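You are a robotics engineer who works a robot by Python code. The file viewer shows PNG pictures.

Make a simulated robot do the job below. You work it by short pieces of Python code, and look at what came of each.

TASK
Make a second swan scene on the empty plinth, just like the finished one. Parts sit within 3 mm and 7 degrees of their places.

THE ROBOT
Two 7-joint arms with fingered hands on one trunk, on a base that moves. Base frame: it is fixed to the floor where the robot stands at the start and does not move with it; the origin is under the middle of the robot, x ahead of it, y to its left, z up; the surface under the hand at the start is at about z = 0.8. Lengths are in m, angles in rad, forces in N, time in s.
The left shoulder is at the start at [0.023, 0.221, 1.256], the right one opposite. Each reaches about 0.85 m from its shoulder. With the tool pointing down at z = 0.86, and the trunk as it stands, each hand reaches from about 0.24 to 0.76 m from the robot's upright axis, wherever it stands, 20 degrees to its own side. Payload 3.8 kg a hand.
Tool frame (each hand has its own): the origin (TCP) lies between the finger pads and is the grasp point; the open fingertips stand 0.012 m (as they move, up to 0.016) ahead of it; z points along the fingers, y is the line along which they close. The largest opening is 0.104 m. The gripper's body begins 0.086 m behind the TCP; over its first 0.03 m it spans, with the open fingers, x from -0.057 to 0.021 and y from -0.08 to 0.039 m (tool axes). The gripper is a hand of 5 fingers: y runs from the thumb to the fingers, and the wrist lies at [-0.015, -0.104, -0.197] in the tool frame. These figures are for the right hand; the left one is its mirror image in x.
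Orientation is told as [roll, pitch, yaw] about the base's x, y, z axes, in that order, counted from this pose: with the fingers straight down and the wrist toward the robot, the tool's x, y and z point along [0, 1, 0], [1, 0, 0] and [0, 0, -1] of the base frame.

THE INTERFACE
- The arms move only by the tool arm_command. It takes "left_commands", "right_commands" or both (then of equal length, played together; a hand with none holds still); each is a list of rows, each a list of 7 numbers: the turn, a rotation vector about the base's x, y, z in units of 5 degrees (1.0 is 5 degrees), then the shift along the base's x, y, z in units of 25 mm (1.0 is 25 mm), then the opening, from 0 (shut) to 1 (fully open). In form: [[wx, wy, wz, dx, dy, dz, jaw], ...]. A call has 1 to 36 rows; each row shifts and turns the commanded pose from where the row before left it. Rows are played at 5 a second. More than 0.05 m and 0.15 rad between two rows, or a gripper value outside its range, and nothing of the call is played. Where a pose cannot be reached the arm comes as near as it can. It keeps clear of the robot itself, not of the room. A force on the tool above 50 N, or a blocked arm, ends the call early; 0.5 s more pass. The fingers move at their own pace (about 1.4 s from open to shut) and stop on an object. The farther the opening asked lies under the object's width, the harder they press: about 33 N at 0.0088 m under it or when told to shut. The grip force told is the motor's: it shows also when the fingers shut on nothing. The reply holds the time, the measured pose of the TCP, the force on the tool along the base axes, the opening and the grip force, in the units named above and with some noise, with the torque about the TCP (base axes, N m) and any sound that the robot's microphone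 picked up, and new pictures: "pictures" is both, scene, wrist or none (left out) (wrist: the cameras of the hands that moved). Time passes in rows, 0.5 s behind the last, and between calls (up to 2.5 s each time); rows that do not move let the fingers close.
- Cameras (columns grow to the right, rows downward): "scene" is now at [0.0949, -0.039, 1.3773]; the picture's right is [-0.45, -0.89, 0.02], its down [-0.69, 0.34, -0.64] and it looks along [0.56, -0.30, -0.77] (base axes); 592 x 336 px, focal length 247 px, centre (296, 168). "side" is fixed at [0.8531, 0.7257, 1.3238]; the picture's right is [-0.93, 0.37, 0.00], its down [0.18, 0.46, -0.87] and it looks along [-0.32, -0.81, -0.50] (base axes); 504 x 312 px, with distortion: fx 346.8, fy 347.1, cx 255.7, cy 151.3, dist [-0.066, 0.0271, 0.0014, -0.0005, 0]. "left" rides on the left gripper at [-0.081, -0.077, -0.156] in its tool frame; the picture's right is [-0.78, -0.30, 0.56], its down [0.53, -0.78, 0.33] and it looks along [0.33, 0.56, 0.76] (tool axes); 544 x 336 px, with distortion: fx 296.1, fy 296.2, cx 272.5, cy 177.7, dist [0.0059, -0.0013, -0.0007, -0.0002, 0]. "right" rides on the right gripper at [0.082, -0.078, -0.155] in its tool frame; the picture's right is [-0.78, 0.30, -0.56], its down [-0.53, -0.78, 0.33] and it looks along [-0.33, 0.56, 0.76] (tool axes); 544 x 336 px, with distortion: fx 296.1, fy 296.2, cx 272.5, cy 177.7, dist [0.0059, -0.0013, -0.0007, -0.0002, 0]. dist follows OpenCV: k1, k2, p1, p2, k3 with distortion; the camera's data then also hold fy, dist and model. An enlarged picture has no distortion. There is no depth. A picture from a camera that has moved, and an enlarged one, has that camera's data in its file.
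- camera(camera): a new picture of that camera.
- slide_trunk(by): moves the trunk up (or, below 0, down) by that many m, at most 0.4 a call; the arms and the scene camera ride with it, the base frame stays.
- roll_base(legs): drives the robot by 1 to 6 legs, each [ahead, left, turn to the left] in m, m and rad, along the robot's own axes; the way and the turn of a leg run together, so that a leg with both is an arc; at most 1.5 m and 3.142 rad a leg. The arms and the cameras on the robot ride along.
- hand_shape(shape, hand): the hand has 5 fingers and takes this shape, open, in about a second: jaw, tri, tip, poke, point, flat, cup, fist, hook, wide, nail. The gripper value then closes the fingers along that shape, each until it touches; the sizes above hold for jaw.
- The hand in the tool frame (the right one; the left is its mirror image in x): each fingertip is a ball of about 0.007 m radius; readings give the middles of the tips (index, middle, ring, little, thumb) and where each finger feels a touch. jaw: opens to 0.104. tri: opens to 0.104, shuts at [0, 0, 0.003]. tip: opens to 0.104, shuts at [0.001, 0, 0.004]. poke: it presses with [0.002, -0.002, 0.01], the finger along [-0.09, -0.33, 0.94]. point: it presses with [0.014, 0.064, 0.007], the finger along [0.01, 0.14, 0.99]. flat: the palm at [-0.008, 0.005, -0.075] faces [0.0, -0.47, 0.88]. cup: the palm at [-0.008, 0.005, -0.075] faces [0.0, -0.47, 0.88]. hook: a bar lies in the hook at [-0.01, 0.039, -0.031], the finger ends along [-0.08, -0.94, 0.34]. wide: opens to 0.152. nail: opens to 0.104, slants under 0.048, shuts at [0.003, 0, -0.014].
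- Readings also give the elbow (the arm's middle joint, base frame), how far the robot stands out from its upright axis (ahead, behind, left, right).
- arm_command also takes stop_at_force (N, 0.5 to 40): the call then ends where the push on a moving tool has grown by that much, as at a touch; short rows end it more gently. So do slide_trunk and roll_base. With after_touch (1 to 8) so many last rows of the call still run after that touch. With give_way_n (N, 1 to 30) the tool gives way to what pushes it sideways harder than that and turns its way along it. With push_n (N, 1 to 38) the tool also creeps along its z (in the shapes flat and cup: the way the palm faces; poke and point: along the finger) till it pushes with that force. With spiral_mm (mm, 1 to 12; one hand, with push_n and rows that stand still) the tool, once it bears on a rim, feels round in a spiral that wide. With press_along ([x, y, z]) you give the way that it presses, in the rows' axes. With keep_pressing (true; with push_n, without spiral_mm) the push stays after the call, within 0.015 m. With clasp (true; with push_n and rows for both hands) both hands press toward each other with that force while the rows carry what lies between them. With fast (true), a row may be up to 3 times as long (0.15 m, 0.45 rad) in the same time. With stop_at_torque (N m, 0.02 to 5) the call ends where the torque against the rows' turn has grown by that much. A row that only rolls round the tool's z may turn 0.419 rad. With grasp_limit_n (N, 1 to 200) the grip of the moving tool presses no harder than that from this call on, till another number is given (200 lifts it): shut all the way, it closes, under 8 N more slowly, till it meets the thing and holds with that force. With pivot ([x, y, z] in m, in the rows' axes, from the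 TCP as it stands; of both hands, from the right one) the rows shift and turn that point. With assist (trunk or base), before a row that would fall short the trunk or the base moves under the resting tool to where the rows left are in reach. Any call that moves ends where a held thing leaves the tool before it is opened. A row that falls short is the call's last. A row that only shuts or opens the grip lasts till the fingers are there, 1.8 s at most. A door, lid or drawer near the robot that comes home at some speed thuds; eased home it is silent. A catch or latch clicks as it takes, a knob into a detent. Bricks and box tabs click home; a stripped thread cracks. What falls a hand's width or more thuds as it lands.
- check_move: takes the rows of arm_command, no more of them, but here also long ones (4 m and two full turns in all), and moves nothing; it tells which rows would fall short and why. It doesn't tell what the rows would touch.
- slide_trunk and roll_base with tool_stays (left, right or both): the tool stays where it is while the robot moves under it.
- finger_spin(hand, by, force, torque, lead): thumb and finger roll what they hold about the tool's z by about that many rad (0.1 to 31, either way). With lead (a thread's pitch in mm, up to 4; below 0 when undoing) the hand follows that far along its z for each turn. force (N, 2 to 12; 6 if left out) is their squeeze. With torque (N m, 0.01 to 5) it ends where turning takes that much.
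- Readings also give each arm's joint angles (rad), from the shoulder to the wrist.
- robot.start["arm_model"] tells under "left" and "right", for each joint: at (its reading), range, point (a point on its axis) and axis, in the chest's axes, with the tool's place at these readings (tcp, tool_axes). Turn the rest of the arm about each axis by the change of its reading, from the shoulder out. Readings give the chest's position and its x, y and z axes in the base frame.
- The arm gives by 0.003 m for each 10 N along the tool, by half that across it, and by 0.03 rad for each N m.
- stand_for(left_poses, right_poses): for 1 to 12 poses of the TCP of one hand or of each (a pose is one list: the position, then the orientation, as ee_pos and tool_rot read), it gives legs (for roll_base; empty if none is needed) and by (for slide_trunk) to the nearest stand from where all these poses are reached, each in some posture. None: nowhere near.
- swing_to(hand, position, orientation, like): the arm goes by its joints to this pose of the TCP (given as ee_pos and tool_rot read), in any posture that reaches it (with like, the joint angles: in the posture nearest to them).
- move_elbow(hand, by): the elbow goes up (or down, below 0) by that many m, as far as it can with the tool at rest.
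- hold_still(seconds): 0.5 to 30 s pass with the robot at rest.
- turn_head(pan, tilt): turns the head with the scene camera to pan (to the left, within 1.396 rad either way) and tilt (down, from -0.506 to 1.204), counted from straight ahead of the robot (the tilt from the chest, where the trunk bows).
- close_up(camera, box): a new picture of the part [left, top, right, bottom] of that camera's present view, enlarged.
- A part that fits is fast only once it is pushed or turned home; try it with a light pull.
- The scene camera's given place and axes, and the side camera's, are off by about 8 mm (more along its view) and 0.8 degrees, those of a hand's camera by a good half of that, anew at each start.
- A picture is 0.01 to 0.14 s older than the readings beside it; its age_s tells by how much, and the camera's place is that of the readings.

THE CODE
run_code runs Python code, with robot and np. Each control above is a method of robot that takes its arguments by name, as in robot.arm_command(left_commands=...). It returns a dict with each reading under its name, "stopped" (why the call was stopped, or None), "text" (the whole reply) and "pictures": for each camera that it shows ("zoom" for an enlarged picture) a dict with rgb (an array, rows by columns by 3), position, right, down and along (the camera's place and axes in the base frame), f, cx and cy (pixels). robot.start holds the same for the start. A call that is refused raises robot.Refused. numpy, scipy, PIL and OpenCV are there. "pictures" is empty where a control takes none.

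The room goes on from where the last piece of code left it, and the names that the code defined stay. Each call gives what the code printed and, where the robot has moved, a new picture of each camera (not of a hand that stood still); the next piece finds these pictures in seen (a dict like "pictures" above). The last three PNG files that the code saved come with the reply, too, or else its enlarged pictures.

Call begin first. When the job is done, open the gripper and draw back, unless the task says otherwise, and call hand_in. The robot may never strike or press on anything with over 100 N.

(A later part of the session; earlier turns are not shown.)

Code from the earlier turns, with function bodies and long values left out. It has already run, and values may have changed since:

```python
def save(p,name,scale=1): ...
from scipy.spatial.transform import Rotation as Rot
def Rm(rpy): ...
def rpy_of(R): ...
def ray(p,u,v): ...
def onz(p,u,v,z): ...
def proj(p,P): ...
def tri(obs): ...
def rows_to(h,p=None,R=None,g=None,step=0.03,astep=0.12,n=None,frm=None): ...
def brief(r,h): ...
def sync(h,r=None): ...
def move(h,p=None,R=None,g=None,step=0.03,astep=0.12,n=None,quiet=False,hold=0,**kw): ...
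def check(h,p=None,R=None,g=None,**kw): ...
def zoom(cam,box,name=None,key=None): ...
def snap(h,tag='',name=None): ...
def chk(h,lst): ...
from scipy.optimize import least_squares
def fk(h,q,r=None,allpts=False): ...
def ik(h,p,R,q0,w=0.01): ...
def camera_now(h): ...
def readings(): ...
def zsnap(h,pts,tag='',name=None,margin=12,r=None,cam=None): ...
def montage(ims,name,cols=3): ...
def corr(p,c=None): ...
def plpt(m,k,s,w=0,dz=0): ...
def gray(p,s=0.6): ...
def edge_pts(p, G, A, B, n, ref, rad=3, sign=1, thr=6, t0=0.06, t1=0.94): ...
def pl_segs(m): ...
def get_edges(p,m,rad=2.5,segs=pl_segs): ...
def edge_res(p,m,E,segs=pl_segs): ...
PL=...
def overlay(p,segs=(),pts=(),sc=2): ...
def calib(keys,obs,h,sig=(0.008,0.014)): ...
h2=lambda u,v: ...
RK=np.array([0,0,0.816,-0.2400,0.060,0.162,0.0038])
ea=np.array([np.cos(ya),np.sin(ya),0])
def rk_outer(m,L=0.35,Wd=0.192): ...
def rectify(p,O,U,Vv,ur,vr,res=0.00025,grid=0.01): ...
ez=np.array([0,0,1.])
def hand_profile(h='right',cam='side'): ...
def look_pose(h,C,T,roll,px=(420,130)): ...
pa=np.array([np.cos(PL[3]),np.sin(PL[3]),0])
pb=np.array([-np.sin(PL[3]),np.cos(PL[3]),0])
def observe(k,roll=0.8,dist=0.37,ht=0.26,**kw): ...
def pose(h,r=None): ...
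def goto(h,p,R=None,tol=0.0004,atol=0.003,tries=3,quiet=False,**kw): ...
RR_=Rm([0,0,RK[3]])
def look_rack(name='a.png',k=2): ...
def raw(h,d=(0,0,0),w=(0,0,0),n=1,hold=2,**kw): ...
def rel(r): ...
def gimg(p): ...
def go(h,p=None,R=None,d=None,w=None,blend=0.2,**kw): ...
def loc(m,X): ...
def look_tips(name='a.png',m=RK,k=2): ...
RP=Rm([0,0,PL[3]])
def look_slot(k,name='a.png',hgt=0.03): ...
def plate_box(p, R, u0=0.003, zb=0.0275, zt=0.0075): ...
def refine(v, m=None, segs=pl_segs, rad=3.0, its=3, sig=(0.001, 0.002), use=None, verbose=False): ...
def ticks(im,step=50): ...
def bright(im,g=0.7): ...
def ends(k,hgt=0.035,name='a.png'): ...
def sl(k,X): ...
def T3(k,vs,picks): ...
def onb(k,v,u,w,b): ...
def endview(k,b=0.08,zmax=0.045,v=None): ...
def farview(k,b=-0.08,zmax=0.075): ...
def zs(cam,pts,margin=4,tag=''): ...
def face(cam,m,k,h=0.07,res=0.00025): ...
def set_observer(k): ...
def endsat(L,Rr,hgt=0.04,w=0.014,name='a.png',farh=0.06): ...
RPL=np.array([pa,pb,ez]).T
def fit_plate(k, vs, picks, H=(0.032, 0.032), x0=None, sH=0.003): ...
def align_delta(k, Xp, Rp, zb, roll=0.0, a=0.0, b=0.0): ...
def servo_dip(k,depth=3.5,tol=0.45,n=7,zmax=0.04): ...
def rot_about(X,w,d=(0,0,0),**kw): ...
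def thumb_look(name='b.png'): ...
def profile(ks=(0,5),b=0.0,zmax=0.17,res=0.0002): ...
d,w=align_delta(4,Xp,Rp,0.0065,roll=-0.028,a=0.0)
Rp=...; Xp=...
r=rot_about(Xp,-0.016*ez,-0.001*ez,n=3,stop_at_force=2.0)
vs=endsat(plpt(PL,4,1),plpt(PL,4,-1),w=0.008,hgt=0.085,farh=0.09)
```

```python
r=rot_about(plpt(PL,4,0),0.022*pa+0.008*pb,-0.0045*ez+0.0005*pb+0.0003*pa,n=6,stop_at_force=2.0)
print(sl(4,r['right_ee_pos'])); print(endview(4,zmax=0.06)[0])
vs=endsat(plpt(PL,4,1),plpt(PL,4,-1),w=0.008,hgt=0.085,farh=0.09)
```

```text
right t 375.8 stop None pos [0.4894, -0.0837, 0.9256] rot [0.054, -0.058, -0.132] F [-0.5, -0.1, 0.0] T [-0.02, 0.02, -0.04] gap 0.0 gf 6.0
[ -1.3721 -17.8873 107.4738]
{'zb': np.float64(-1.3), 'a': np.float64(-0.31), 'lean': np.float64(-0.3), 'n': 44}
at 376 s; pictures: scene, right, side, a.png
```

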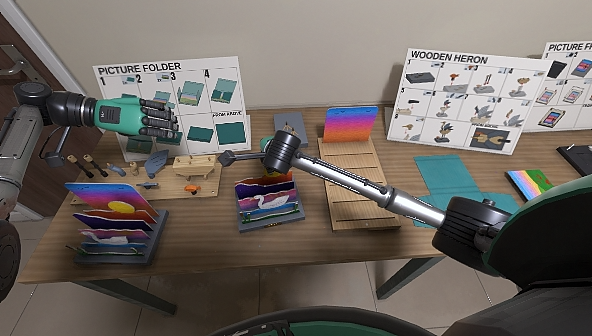

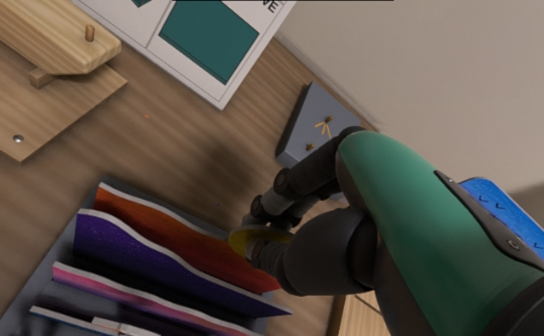

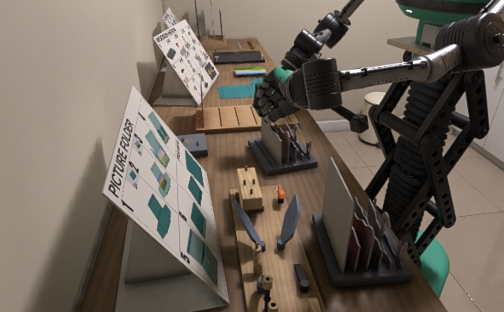

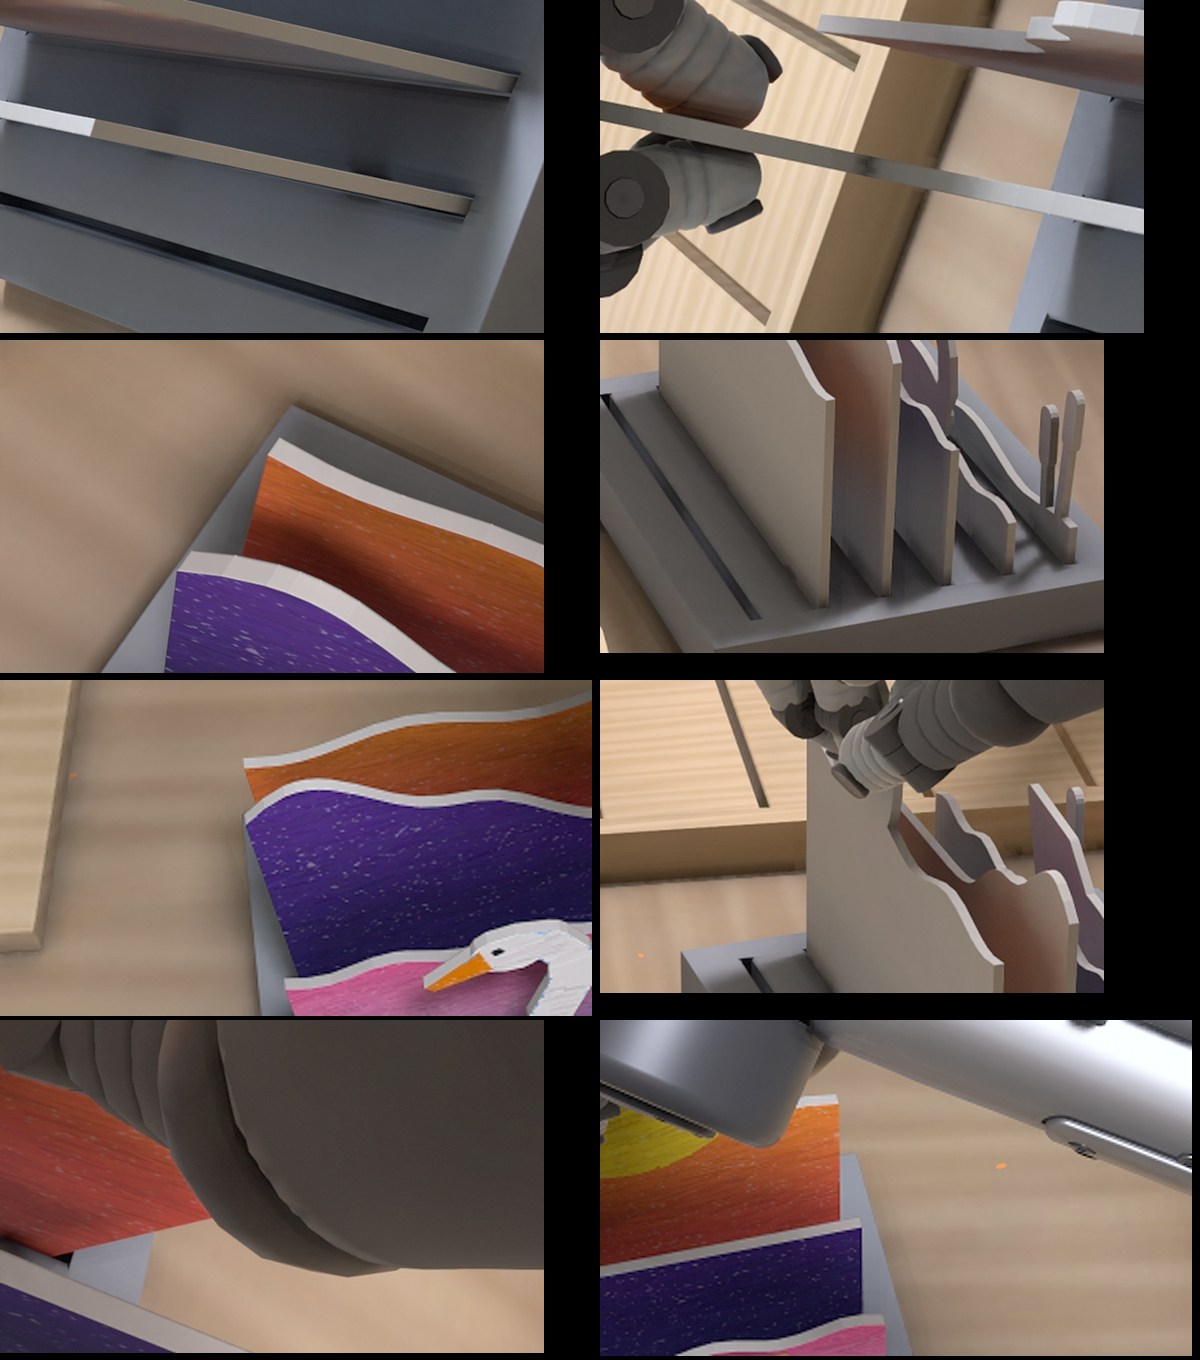

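```python
r=go('right',d=-0.012*ez-0.0004*pb+0.0005*pa,step=0.0008,stop_at_force=2.0,blend=0)
print(sl(4,r['right_ee_pos']),r.get('right_touch')); print(endview(4,zmax=0.06)[0])
vs=endsat(plpt(PL,4,1),plpt(PL,4,-1),w=0.008,hgt=0.085,farh=0.09)
```

```text
right t 379.3 stop stopped in row 15 (right hand): the force on the tool changed by as much as was asked; the commanded pose now lies on the row's line, as far along as the tool got pos [0.4898, -0.0843, 0.9161] rot [0.054, -0.058, -0.132] F [-0.6, -0.2, 0.9] T [0.01, 0.01, -0.05] gap 0.0 gf 6.4
[ -0.9262 -18.454   97.9738] [[0.0088, 0.0011, 0.0039], [-0.0093, 0.0024, 0.0039], None, None, [-0.0005, -0.0008, 0.0045]]
{'zb': np.float64(-1.3), 'a': np.float64(-0.25), 'lean': np.float64(0.0), 'n': 44}
at 379 s; pictures: scene, right, side, a.png
```

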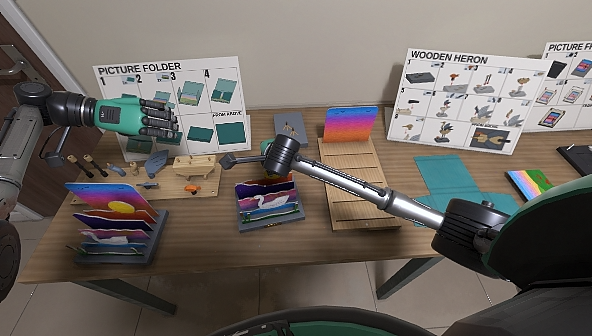

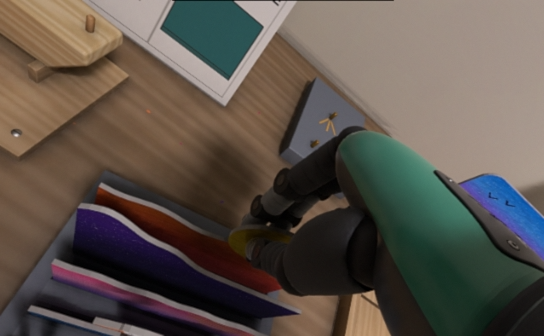

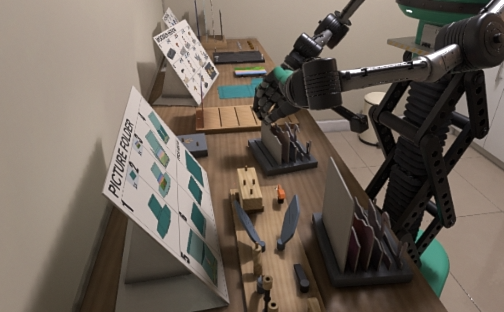

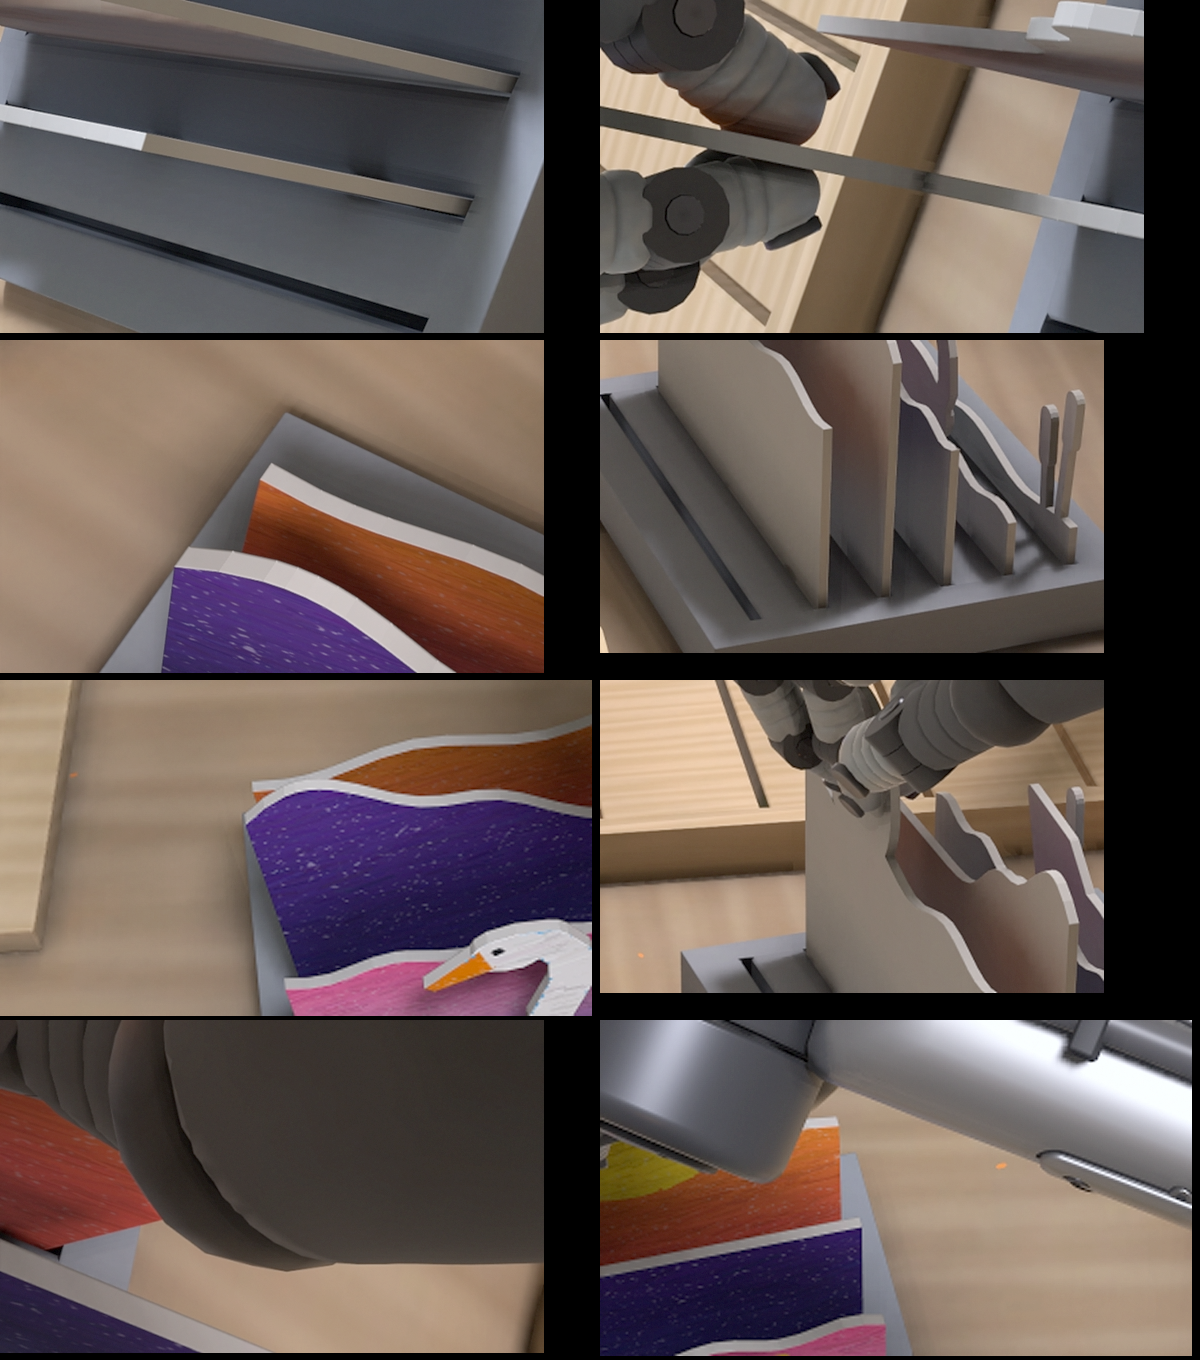

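```python
r=go('right',d=0.0005*ez,blend=0)
r=move('right',g=0.08,hold=5); print(r['right_fingertips'],r.get('right_touch'))
r=go('right',d=0.04*ez,step=0.003,stop_at_force=2.5,blend=0); print(r.get('right_touch'))
if not r['stopped']:
    r=go('right',d=0.06*ez,step=0.015)
    r=go('right',[0.52,-0.27,1.04],RR_,g=0.15,step=0.02)
    for k in range(5): print(k,endview(k,zmax=0.055 if k>=2 else 0.025)[0])
    K=plpt(RK,5,0)
    chk('right',[(K+0.2*ez,RR_),(K+0.13*ez,RR_)])
    r=go('right',K+0.20*ez,RR_,step=0.015); print(r['right_joint angles'])
    r=go('right',K+0.172*ez,RR_,step=0.008,stop_at_force=2.5); print(loc(RK,r['right_ee_pos'])-[0.15,0,0])
    look_tips();
```

```text
right t 380.1 stop None pos [0.4907, -0.0854, 0.9158] rot [0.055, -0.06, -0.131] F [-0.4, 0.4, 0.0] T [-0.02, 0.03, -0.03] gap 0.0 gf 5.9
right t 382.2 stop None pos [0.491, -0.0853, 0.9157] rot [0.055, -0.06, -0.131] F [-1.0, -0.3, -0.4] T [0.01, 0.02, 0.03] gap 0.0052 gf 0.0
[[0.0093, 0.011, 0.0043], [-0.0077, 0.0113, 0.0054], [-0.0256, -0.0071, -0.0547], [-0.0354, -0.0083, -0.0622], [-0.0007, -0.0125, 0.0044]] None
right t 385.7 stop None pos [0.4897, -0.0847, 0.9578] rot [0.058, -0.05, -0.131] F [-1.1, 0.8, 0.6] T [0.0, 0.0, 0.02] gap 0.0052 gf 0.0
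None
right t 387.3 stop None pos [0.4889, -0.0851, 1.018] rot [0.058, -0.05, -0.131] F [-0.3, 0.1, -0.1] T [0.02, 0.01, 0.01] gap 0.0052 gf 0.2
right t 389.7 stop None pos [0.5192, -0.2712, 1.0396] rot [0.004, 0.003, -0.243] F [-0.2, 0.8, 0.3] T [0.01, -0.01, -0.01] gap 0.0123 gf 0.0
0 {'zb': np.float64(-0.2), 'a': np.float64(-0.66), 'lean': np.float64(0.2), 'n': 33}
1 {'zb': np.float64(-0.8), 'a': np.float64(-0.41), 'lean': np.float64(-0.1), 'n': 40}
2 {'zb': np.float64(2.2), 'a': np.float64(-0.25), 'lean': np.float64(0.1), 'n': 44}
3 {'zb': np.float64(-1.3), 'a': np.float64(-0.49), 'lean': np.float64(0.0), 'n': 45}
4 {'zb': np.float64(-1.3), 'a': np.float64(-0.13), 'lean': np.float64(-0.3), 'n': 45}
5 every row is in reach
right t 392.4 stop None pos [0.612, -0.3795, 1.0158] rot [0.004, 0.003, -0.243] F [-0.1, -0.1, 0.2] T [0.02, 0.03, -0.01] gap 0.0123 gf 0.1
[0.717, 0.716, -0.482, 1.307, 0.595, -1.166, 0.443]
right t 394.2 stop None pos [0.6119, -0.3794, 0.9882] rot [0.004, 0.003, -0.245] F [0.4, 0.8, -0.6] T [0.0, -0.02, 0.02] gap 0.0123 gf 0.0
[-0.0003 -0.0002  0.1722]
at 394 s; pictures: scene, right, side, a.png
```

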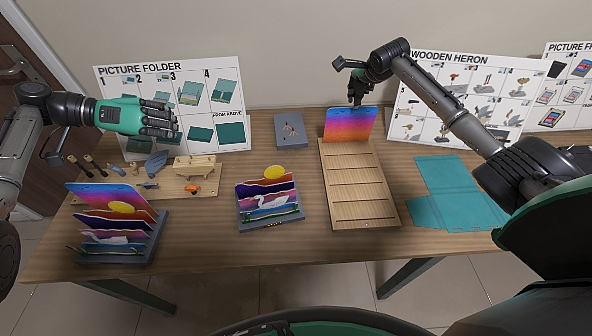

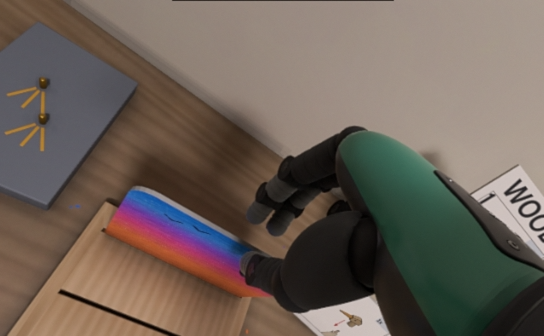

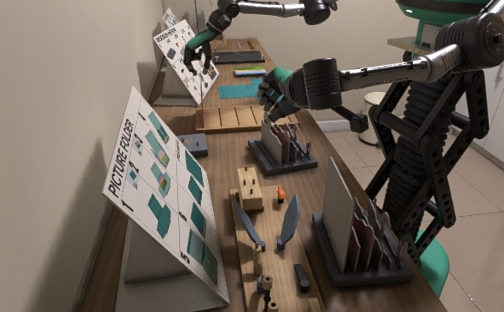

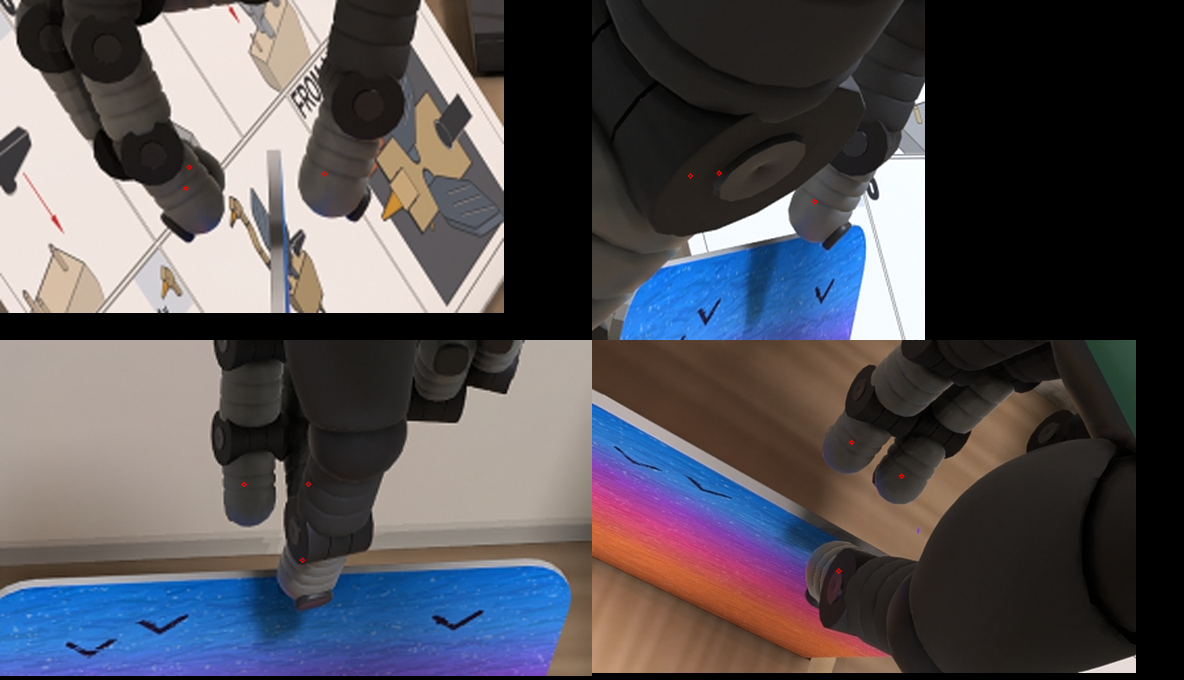

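```python
r=go('right',K-0.0015*ea+0.168*ez,RR_,step=0.003,stop_at_force=2.5,blend=0)
r=go('right',K-0.0015*ea+0.133*ez,RR_,step=0.003,stop_at_force=2.0,blend=0); print(loc(RK,r['right_ee_pos'])-[0.15,0,0])
look_tips();
```

```text
right t 395.2 stop None pos [0.6113, -0.3811, 0.9824] rot [0.004, 0.003, -0.243] F [-0.6, -0.6, 1.1] T [0.0, -0.03, -0.01] gap 0.0123 gf 0.0
right t 398.2 stop None pos [0.6104, -0.3786, 0.948] rot [0.004, 0.003, -0.243] F [0.6, -0.3, -0.1] T [-0.02, -0.01, -0.01] gap 0.0123 gf 0.2
[-0.0019  0.0002  0.132 ]
at 398 s; pictures: scene, right, side, a.png
```

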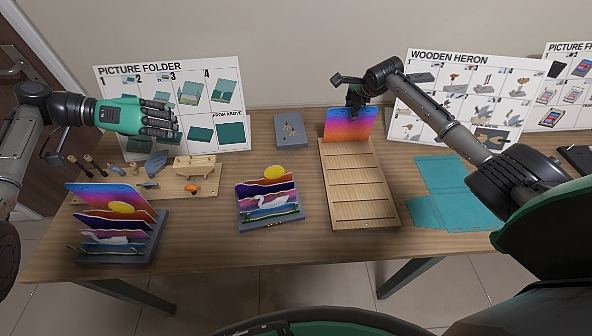

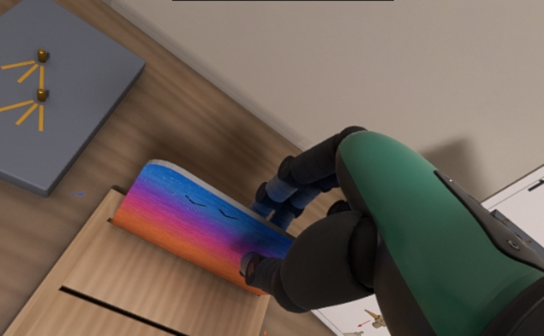

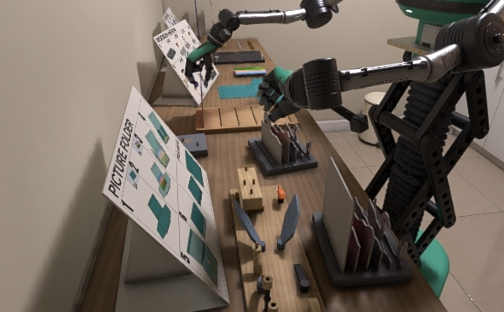

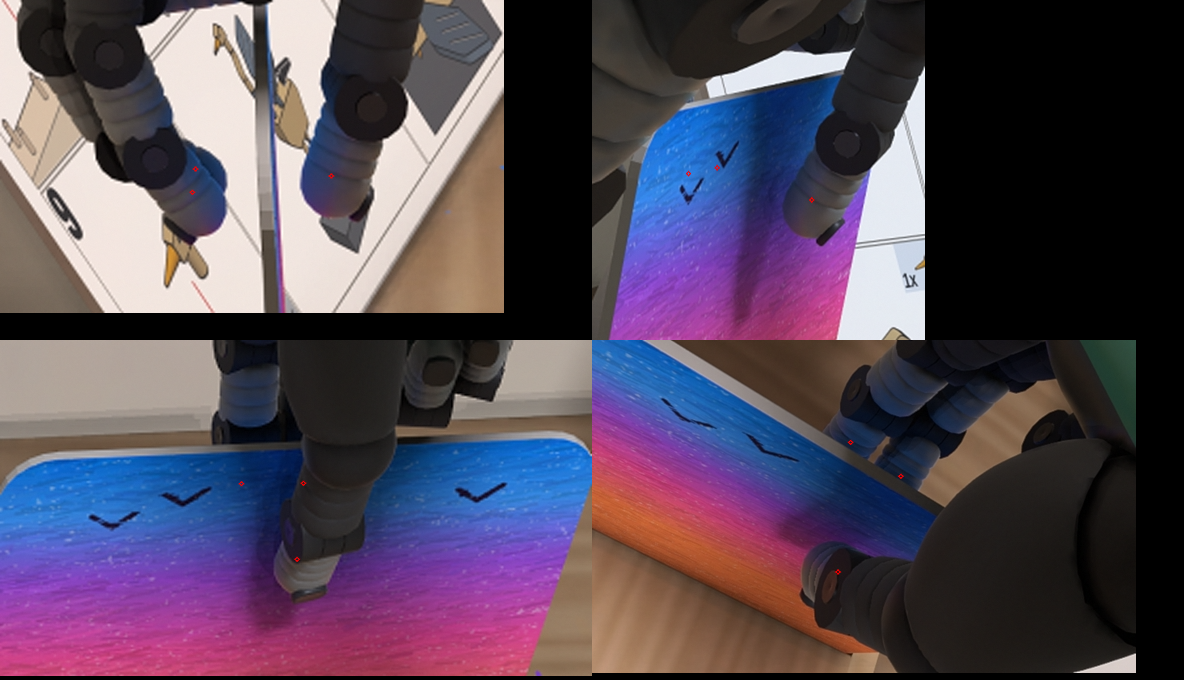

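```python
BOX=[80,140,320,310]
r=move('right',g=0.0,hold=6,grasp_limit_n=6); print(r['right_fingertips'],r.get('right_touch'))
ims=[zoom('right',BOX)['rgb']]
for dz in(0.008,0.005,0.012):
    r=go('right',d=dz*ez,step=0.002); ims.append(zoom('right',BOX)['rgb']); print(np.array(r['right_fingertips'])[[0,1,4]].ravel()*1000)
montage([bright(i) for i in ims],'a.png',2)
```

```text
right t 400.1 stop None pos [0.6105, -0.3785, 0.9481] rot [0.004, 0.003, -0.245] F [0.8, 0.1, 0.5] T [-0.04, 0.0, 0.02] gap 0.0 gf 6.2
[[0.0087, 0.0064, 0.0041], [-0.0085, 0.0068, 0.0037], [-0.0251, -0.0051, -0.0642], [-0.0353, -0.0083, -0.0687], [0.0001, -0.0068, 0.0029]] [[0.009, 0.0021, 0.0041], [-0.008, 0.0024, 0.0041], None, None, [0.0002, -0.0009, 0.003]]
right t 401.4 stop None pos [0.6096, -0.38, 0.9558] rot [0.004, 0.003, -0.243] F [1.7, -0.1, -0.6] T [0.0, 0.04, 0.03] gap 0.0 gf 5.9
[ 8.7  6.4  4.1 -8.5  6.8  3.7  0.1 -6.8  2.9]
right t 402.5 stop None pos [0.61, -0.3796, 0.9621] rot [0.004, 0.003, -0.245] F [-0.6, 0.4, -0.3] T [0.01, -0.02, -0.01] gap 0.0 gf 6.2
[ 8.7  6.4  4.1 -8.5  6.8  3.7  0.1 -6.8  2.9]
right t 404.2 stop None pos [0.6109, -0.3798, 0.9717] rot [0.004, 0.003, -0.245] F [-0.5, 0.4, -0.7] T [0.01, -0.02, -0.01] gap 0.0 gf 6.1
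[ 8.7  6.4  4.1 -8.5  6.8  3.7 -0.5 -6.8  3.7]
at 404 s; pictures: scene, right, side, a.png
```

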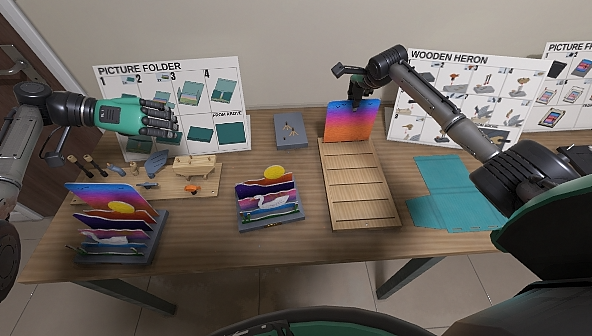

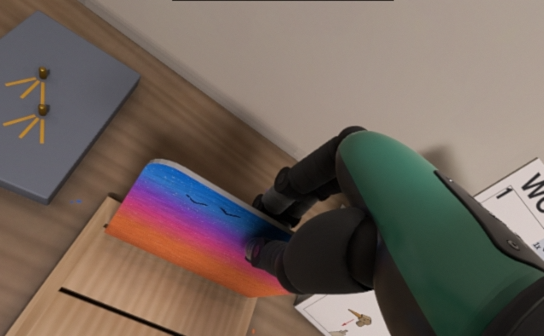

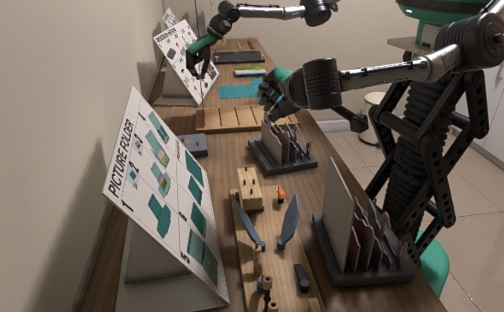

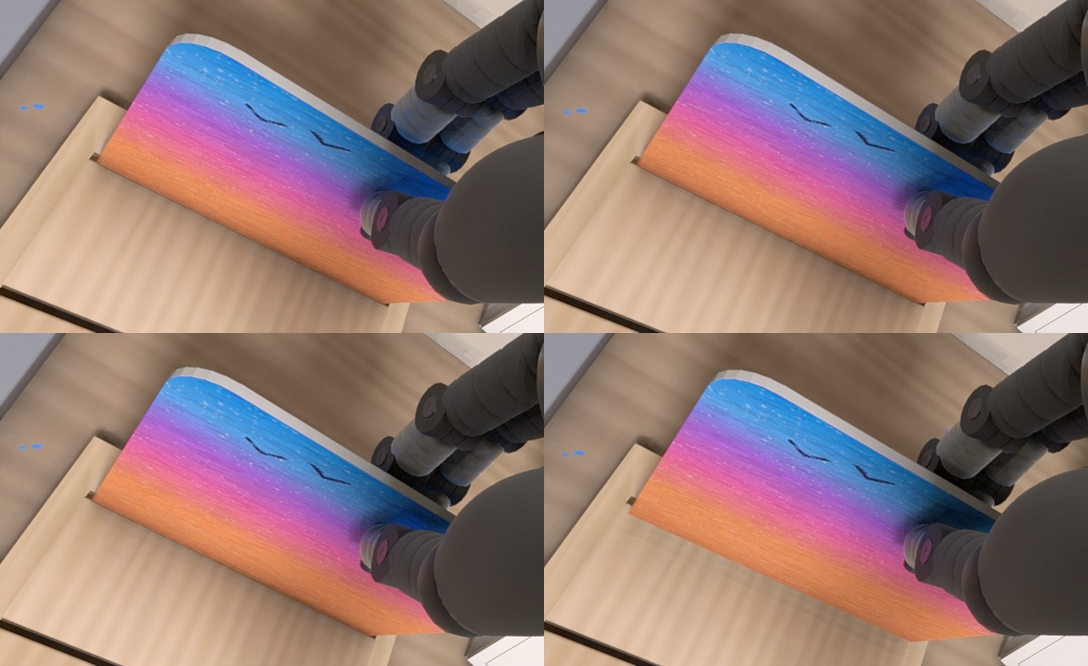

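```python
T5=plpt(PL,5,0)
chk('right',[([0.59,-0.36,1.015],RR_),([0.56,-0.26,1.015],RP),(T5+0.03*pa+0.195*ez,RP),(T5+0.012*pa+0.17*ez,RP)])
r=go('right',d=0.025*ez,step=0.008,hold=0)
r=go('right',[0.59,-0.36,1.015],RR_,step=0.01,hold=0)
r=go('right',[0.56,-0.26,1.015],RP,step=0.01,hold=0)
r=go('right',T5+0.035*pa+0.195*ez,RP,step=0.01)
r=go('right',T5+0.02*pa+0.172*ez,RP,step=0.004,hold=6); print(sl(5,r['right_ee_pos']),np.array(r['right_fingertips'])[[0,1,4]].ravel()*1000)
def skyview(a=0.0,z=0.0,w=0.012,name='a.png'):
    L=plpt(PL,5,1)+a*pa+z*ez;Rr=plpt(PL,5,-1)+a*pa+z*ez
    box=lambda c,h0,h1:[c+a_*pa+b*pb+z_*ez for a_ in(-w,w) for b in(-w*.7,w*.7) for z_ in(h0,h1)]
    vs=[zs('left',box(L,-0.004,0.06),2),zs('left',box(L,0.11,0.17),2),zs('right',box(L,-0.004,0.17),2),zs('side',box(L,-0.004,0.05),2),zs('scene',box(L,0.0,0.17)+box(Rr,0,0.17),2),zs('side',box(Rr,-0.004,0.05),2)]
    ims=[np.pad(bright(v['rgb']),((0,340-v['rgb'].shape[0]),(0,600-v['rgb'].shape[1]),(0,0))) for v in vs]
    montage(ims,name,2); return vs
vs=skyview(0.012,0.02,0.016)
```

```text
10 every row is in reach
right t 405.4 stop None pos [0.609, -0.3795, 0.9986] rot [0.004, 0.003, -0.245] F [0.1, 0.5, -0.3] T [0.02, -0.01, -0.06] gap 0.0 gf 6.5
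right t 406.5 stop None pos [0.5897, -0.3597, 1.0157] rot [0.004, 0.001, -0.245] F [-0.7, 0.5, -0.5] T [-0.04, 0.03, 0.03] gap 0.0 gf 6.4
right t 409.3 stop None pos [0.5601, -0.2596, 1.0152] rot [0.005, 0.003, -0.081] F [0.5, -0.3, -0.6] T [-0.02, 0.0, 0.0] gap 0.0 gf 5.7
right t 413.7 stop None pos [0.5487, -0.0705, 1.0139] rot [0.005, 0.003, -0.081] F [0.4, 1.0, -0.2] T [-0.02, 0.0, -0.01] gap 0.0 gf 6.2
right t 416.4 stop None pos [0.5337, -0.0691, 0.9909] rot [0.005, 0.003, -0.081] F [0.9, -0.3, -0.3] T [0.0, 0.01, -0.05] gap 0.0 gf 5.7
[ 19.5856   0.1458 172.7738] [ 8.7  6.4  4.1 -9.5  7.7  3.4 -1.1 -6.8  2.6]
at 416 s; pictures: scene, right, side, a.png
```

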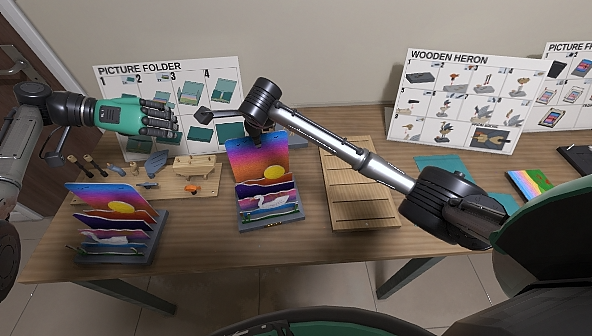

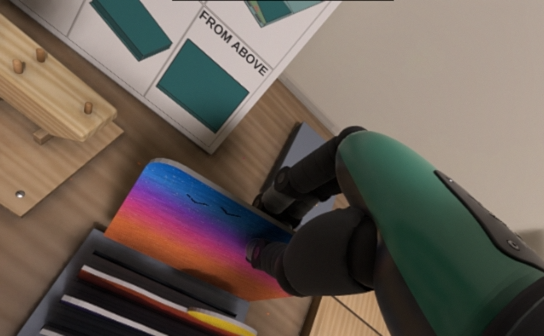

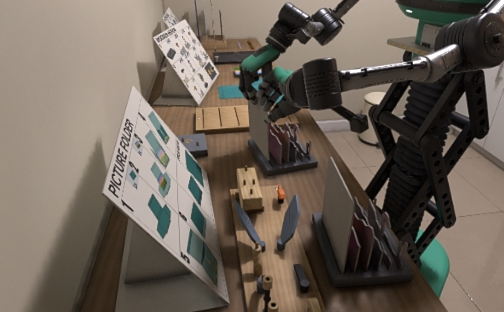

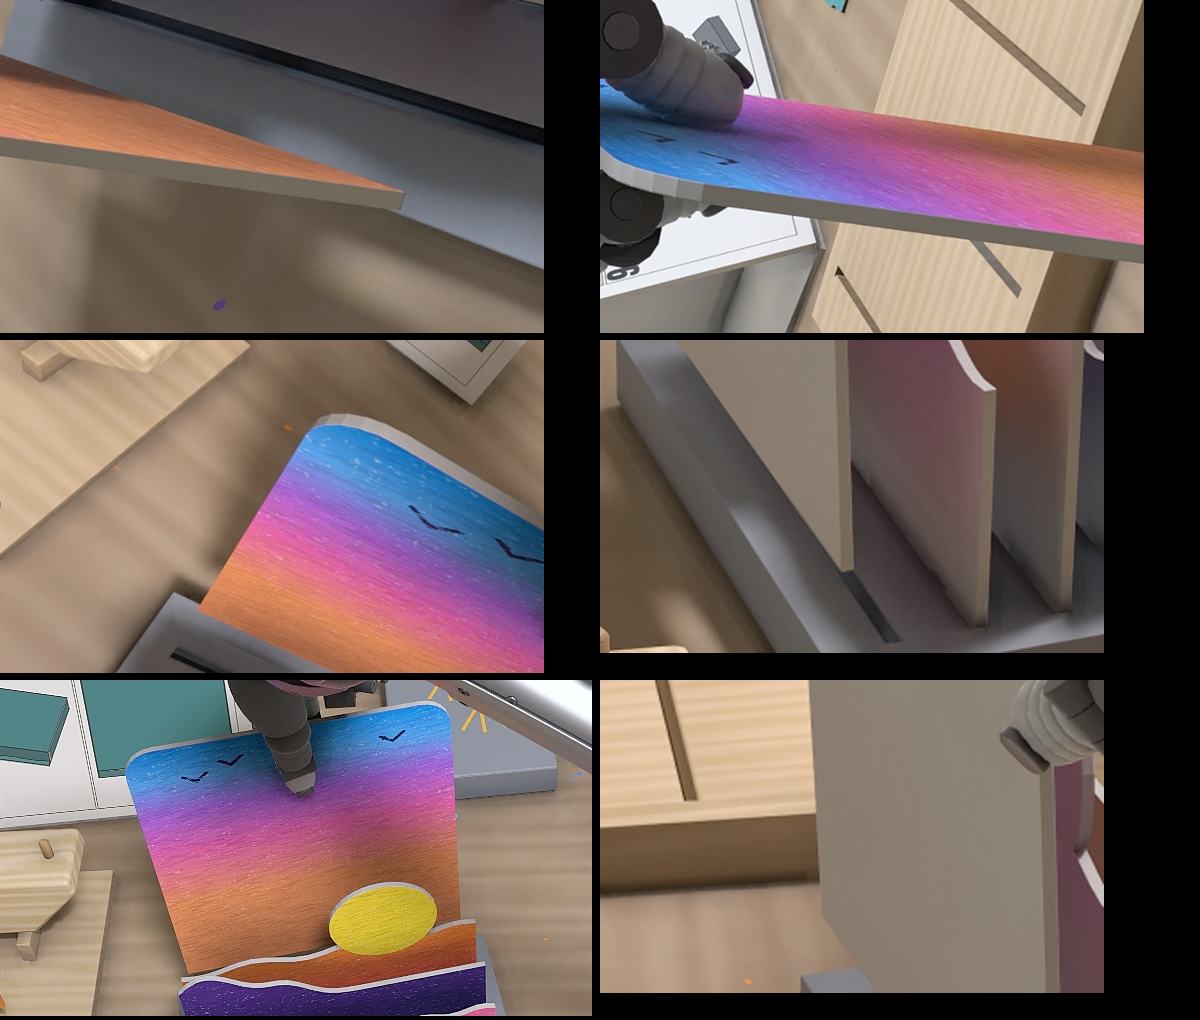

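```python
def fit_sky(vs,picks,k=5):
    O=plpt(PL,k,0)
    def f(x):
        Rr=RPL@Rot.from_rotvec(x[3:6]).as_matrix(); X0=O+RPL@x[:3]; out=[]
        for i,nm,u,v in picks:
            X=X0+Rr@np.array([-0.0015 if nm[2]=='f' else 0.0015,0.08 if nm[0]=='n' else -0.08,0]); o,d=ray(vs[i],u,v); wt=1000*(0.5 if vs[i]['h']=='side' else 1)
            if nm[1]=='b': out.append(np.cross(X-o,d)*wt)
            else:
                n=np.cross(d,Rr[:,2]); n/=np.linalg.norm(n); out.append(np.array([(X-o)@n*wt,0,0]))
        return np.concatenate(out)
    s=least_squares(f,np.r_[0,0,0.01,0,0,0],x_scale=0.001); x=s.x; Rr=RPL@Rot.from_rotvec(x[3:6]).as_matrix(); X0=O+RPL@x[:3]
    print('bottom centre mm',(x[:3]*1000).round(1),'roll,lean,yaw deg',np.degrees(x[3:6]).round(2),'res',np.linalg.norm(s.fun.reshape(-1,3),axis=1).round(1))
    print(' near',sl(k,X0+0.08*Rr[:,1]).round(1),'far',sl(k,X0-0.08*Rr[:,1]).round(1)); return X0,Rr
Xp,Rp=fit_sky(vs,[(0,'nbf',405,192),(0,'nbk',401,209),(0,'nef',0,137),(0,'nek',0,156),(1,'nef',110,184),(1,'nek',104,203),(1,'fef',300,118),(1,'fef',540,152),(2,'nbf',198,269),(2,'nef',305,94),(3,'nbf',253,230),(3,'nef',248,5),(4,'nef',127,95),(4,'nbf',189,294),(4,'fef',451,45),(4,'fef',461,238),(5,'fbk',222,234),(5,'fek',209,5)])
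p,R=pose('right'); print('TCP in plate frame',Rp.T@(p-Xp)*1000)
d,w=align_delta(5,Xp,Rp,0.011,roll=-0.025,a=0.001); print(d*1000,w,rpy_of(Rot.from_rotvec(w).as_matrix()@pose('right')[1]))
r=go('right',d=d,w=w,step=0.0015,astep=0.006,hold=6,blend=0,stop_at_force=2.5); print(sl(5,r['right_ee_pos']),np.array(r['right_fingertips'])[[0,1,4]].ravel()*1000)
for i in range(3):
    print(endview(5,zmax=0.06)[0]); robot.hold_still(seconds=0.6)
vs=skyview(0,0.004,0.01)
```

```text
bottom centre mm [14.6  2.  23.2] roll,lean,yaw deg [0.05 2.55 0.91] res [0.2 0.3 0.3 0.2 0.1 0.1 0.4 0.2 0.7 1.3 0.5 0.7 1.  0.6 0.4 0.7 0.4 0.4]
 near [13.3 82.  23.3] far [ 15.9 -78.   23.1]
TCP in plate frame [ -1.699   -1.7129 149.6532]
[-20.0741   3.4696 -12.1246] [-0.0293 -0.0426 -0.0153] [-0.0204 -0.042  -0.0958]
right t 421.0 stop None pos [0.5123, -0.0663, 0.9769] rot [-0.018, -0.036, -0.095] F [-1.3, 0.4, 0.1] T [-0.01, 0.05, 0.02] gap 0.0 gf 5.8
[ -1.9682   1.257  158.7738] [ 8.9  6.1  4.2 -8.1  7.8  4.7 -1.1 -6.8  2.6]
{'zb': np.float64(7.7), 'a': np.float64(-5.85), 'lean': np.float64(0.0), 'n': 44}
{'zb': np.float64(7.7), 'a': np.float64(-2.5), 'lean': np.float64(-0.3), 'n': 44}
{'zb': np.float64(7.7), 'a': np.float64(-2.35), 'lean': np.float64(-0.2), 'n': 44}
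at 423 s; pictures: scene, right, side, a.png
```

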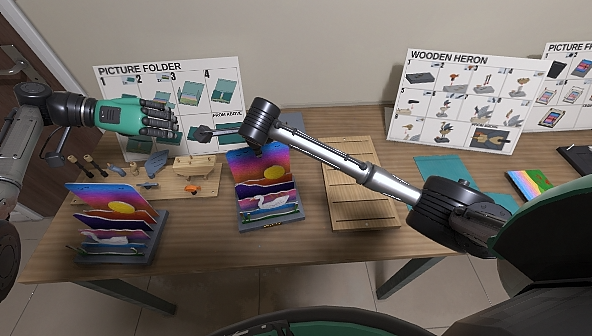

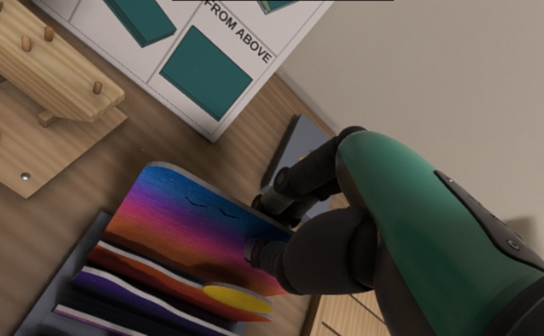

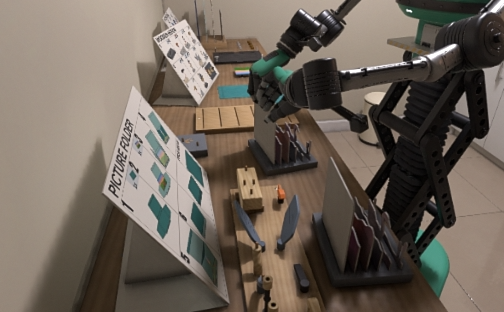

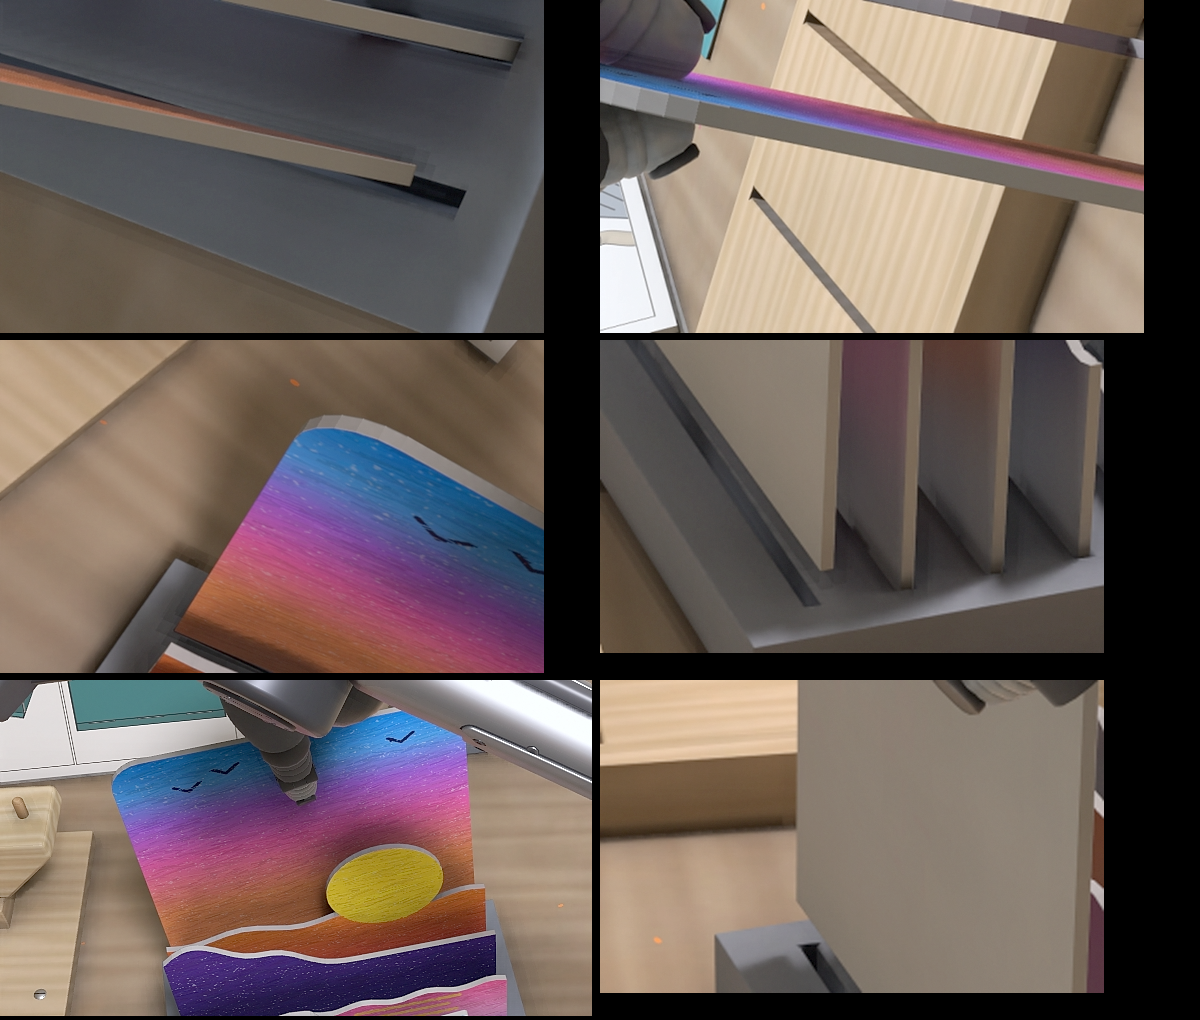

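```python
Xp,Rp=fit_sky(vs,[(0,'nbf',416,165),(0,'nbk',410,186),(0,'nef',0,82),(0,'nek',0,104),(1,'nef',100,101),(1,'nek',95,122),(1,'fef',100,74),(1,'fef',540,164),(2,'nbf',176,290),(2,'nef',291,98),(3,'nbf',234,229),(3,'nef',243,5),(4,'nef',113,115),(4,'nef',172,265),(4,'fef',466,65),(4,'fef',473,203),(5,'fbk',196,222),(5,'fek',198,5)])
d,w=align_delta(5,Xp,Rp,0.0065,roll=-0.028,a=0.0,b=-0.0003); print(d*1000,w)
r=go('right',d=d,w=w,step=0.0008,astep=0.004,hold=5,blend=0,stop_at_force=2.5); print(sl(5,r['right_ee_pos']))
for i in range(3):
    print(endview(5,zmax=0.06)[0]); robot.hold_still(seconds=0.6)
vs=skyview(0,0.002,0.01)
```

```text
bottom centre mm [-0.2  1.  10.5] roll,lean,yaw deg [-1.22 -0.26  1.54] res [0.1 0.1 0.1 0.  0.1 0.2 0.3 0.1 0.7 1.5 0.6 0.6 0.4 1.2 1.  0.1 0.2 0.3]
 near [-2.3 81.   8.8] far [  2.  -78.9  12.2]
[ 0.7818 -0.3531 -3.9606] [-0.0064  0.0046 -0.0269]
right t 425.6 stop None pos [0.5142, -0.0649, 0.9714] rot [-0.024, -0.035, -0.12] F [0.1, 0.9, -1.1] T [-0.01, 0.0, -0.02] gap 0.0 gf 6.2
[ -0.184    2.8018 153.2738]
{'zb': np.float64(1.7), 'a': np.float64(-1.89), 'lean': np.float64(0.0), 'n': 45}
{'zb': np.float64(1.7), 'a': np.float64(-1.84), 'lean': np.float64(0.2), 'n': 45}
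{'zb': np.float64(1.7), 'a': np.float64(-1.83), 'lean': np.float64(0.2), 'n': 45}
at 427 s; pictures: scene, right, side, a.png
```

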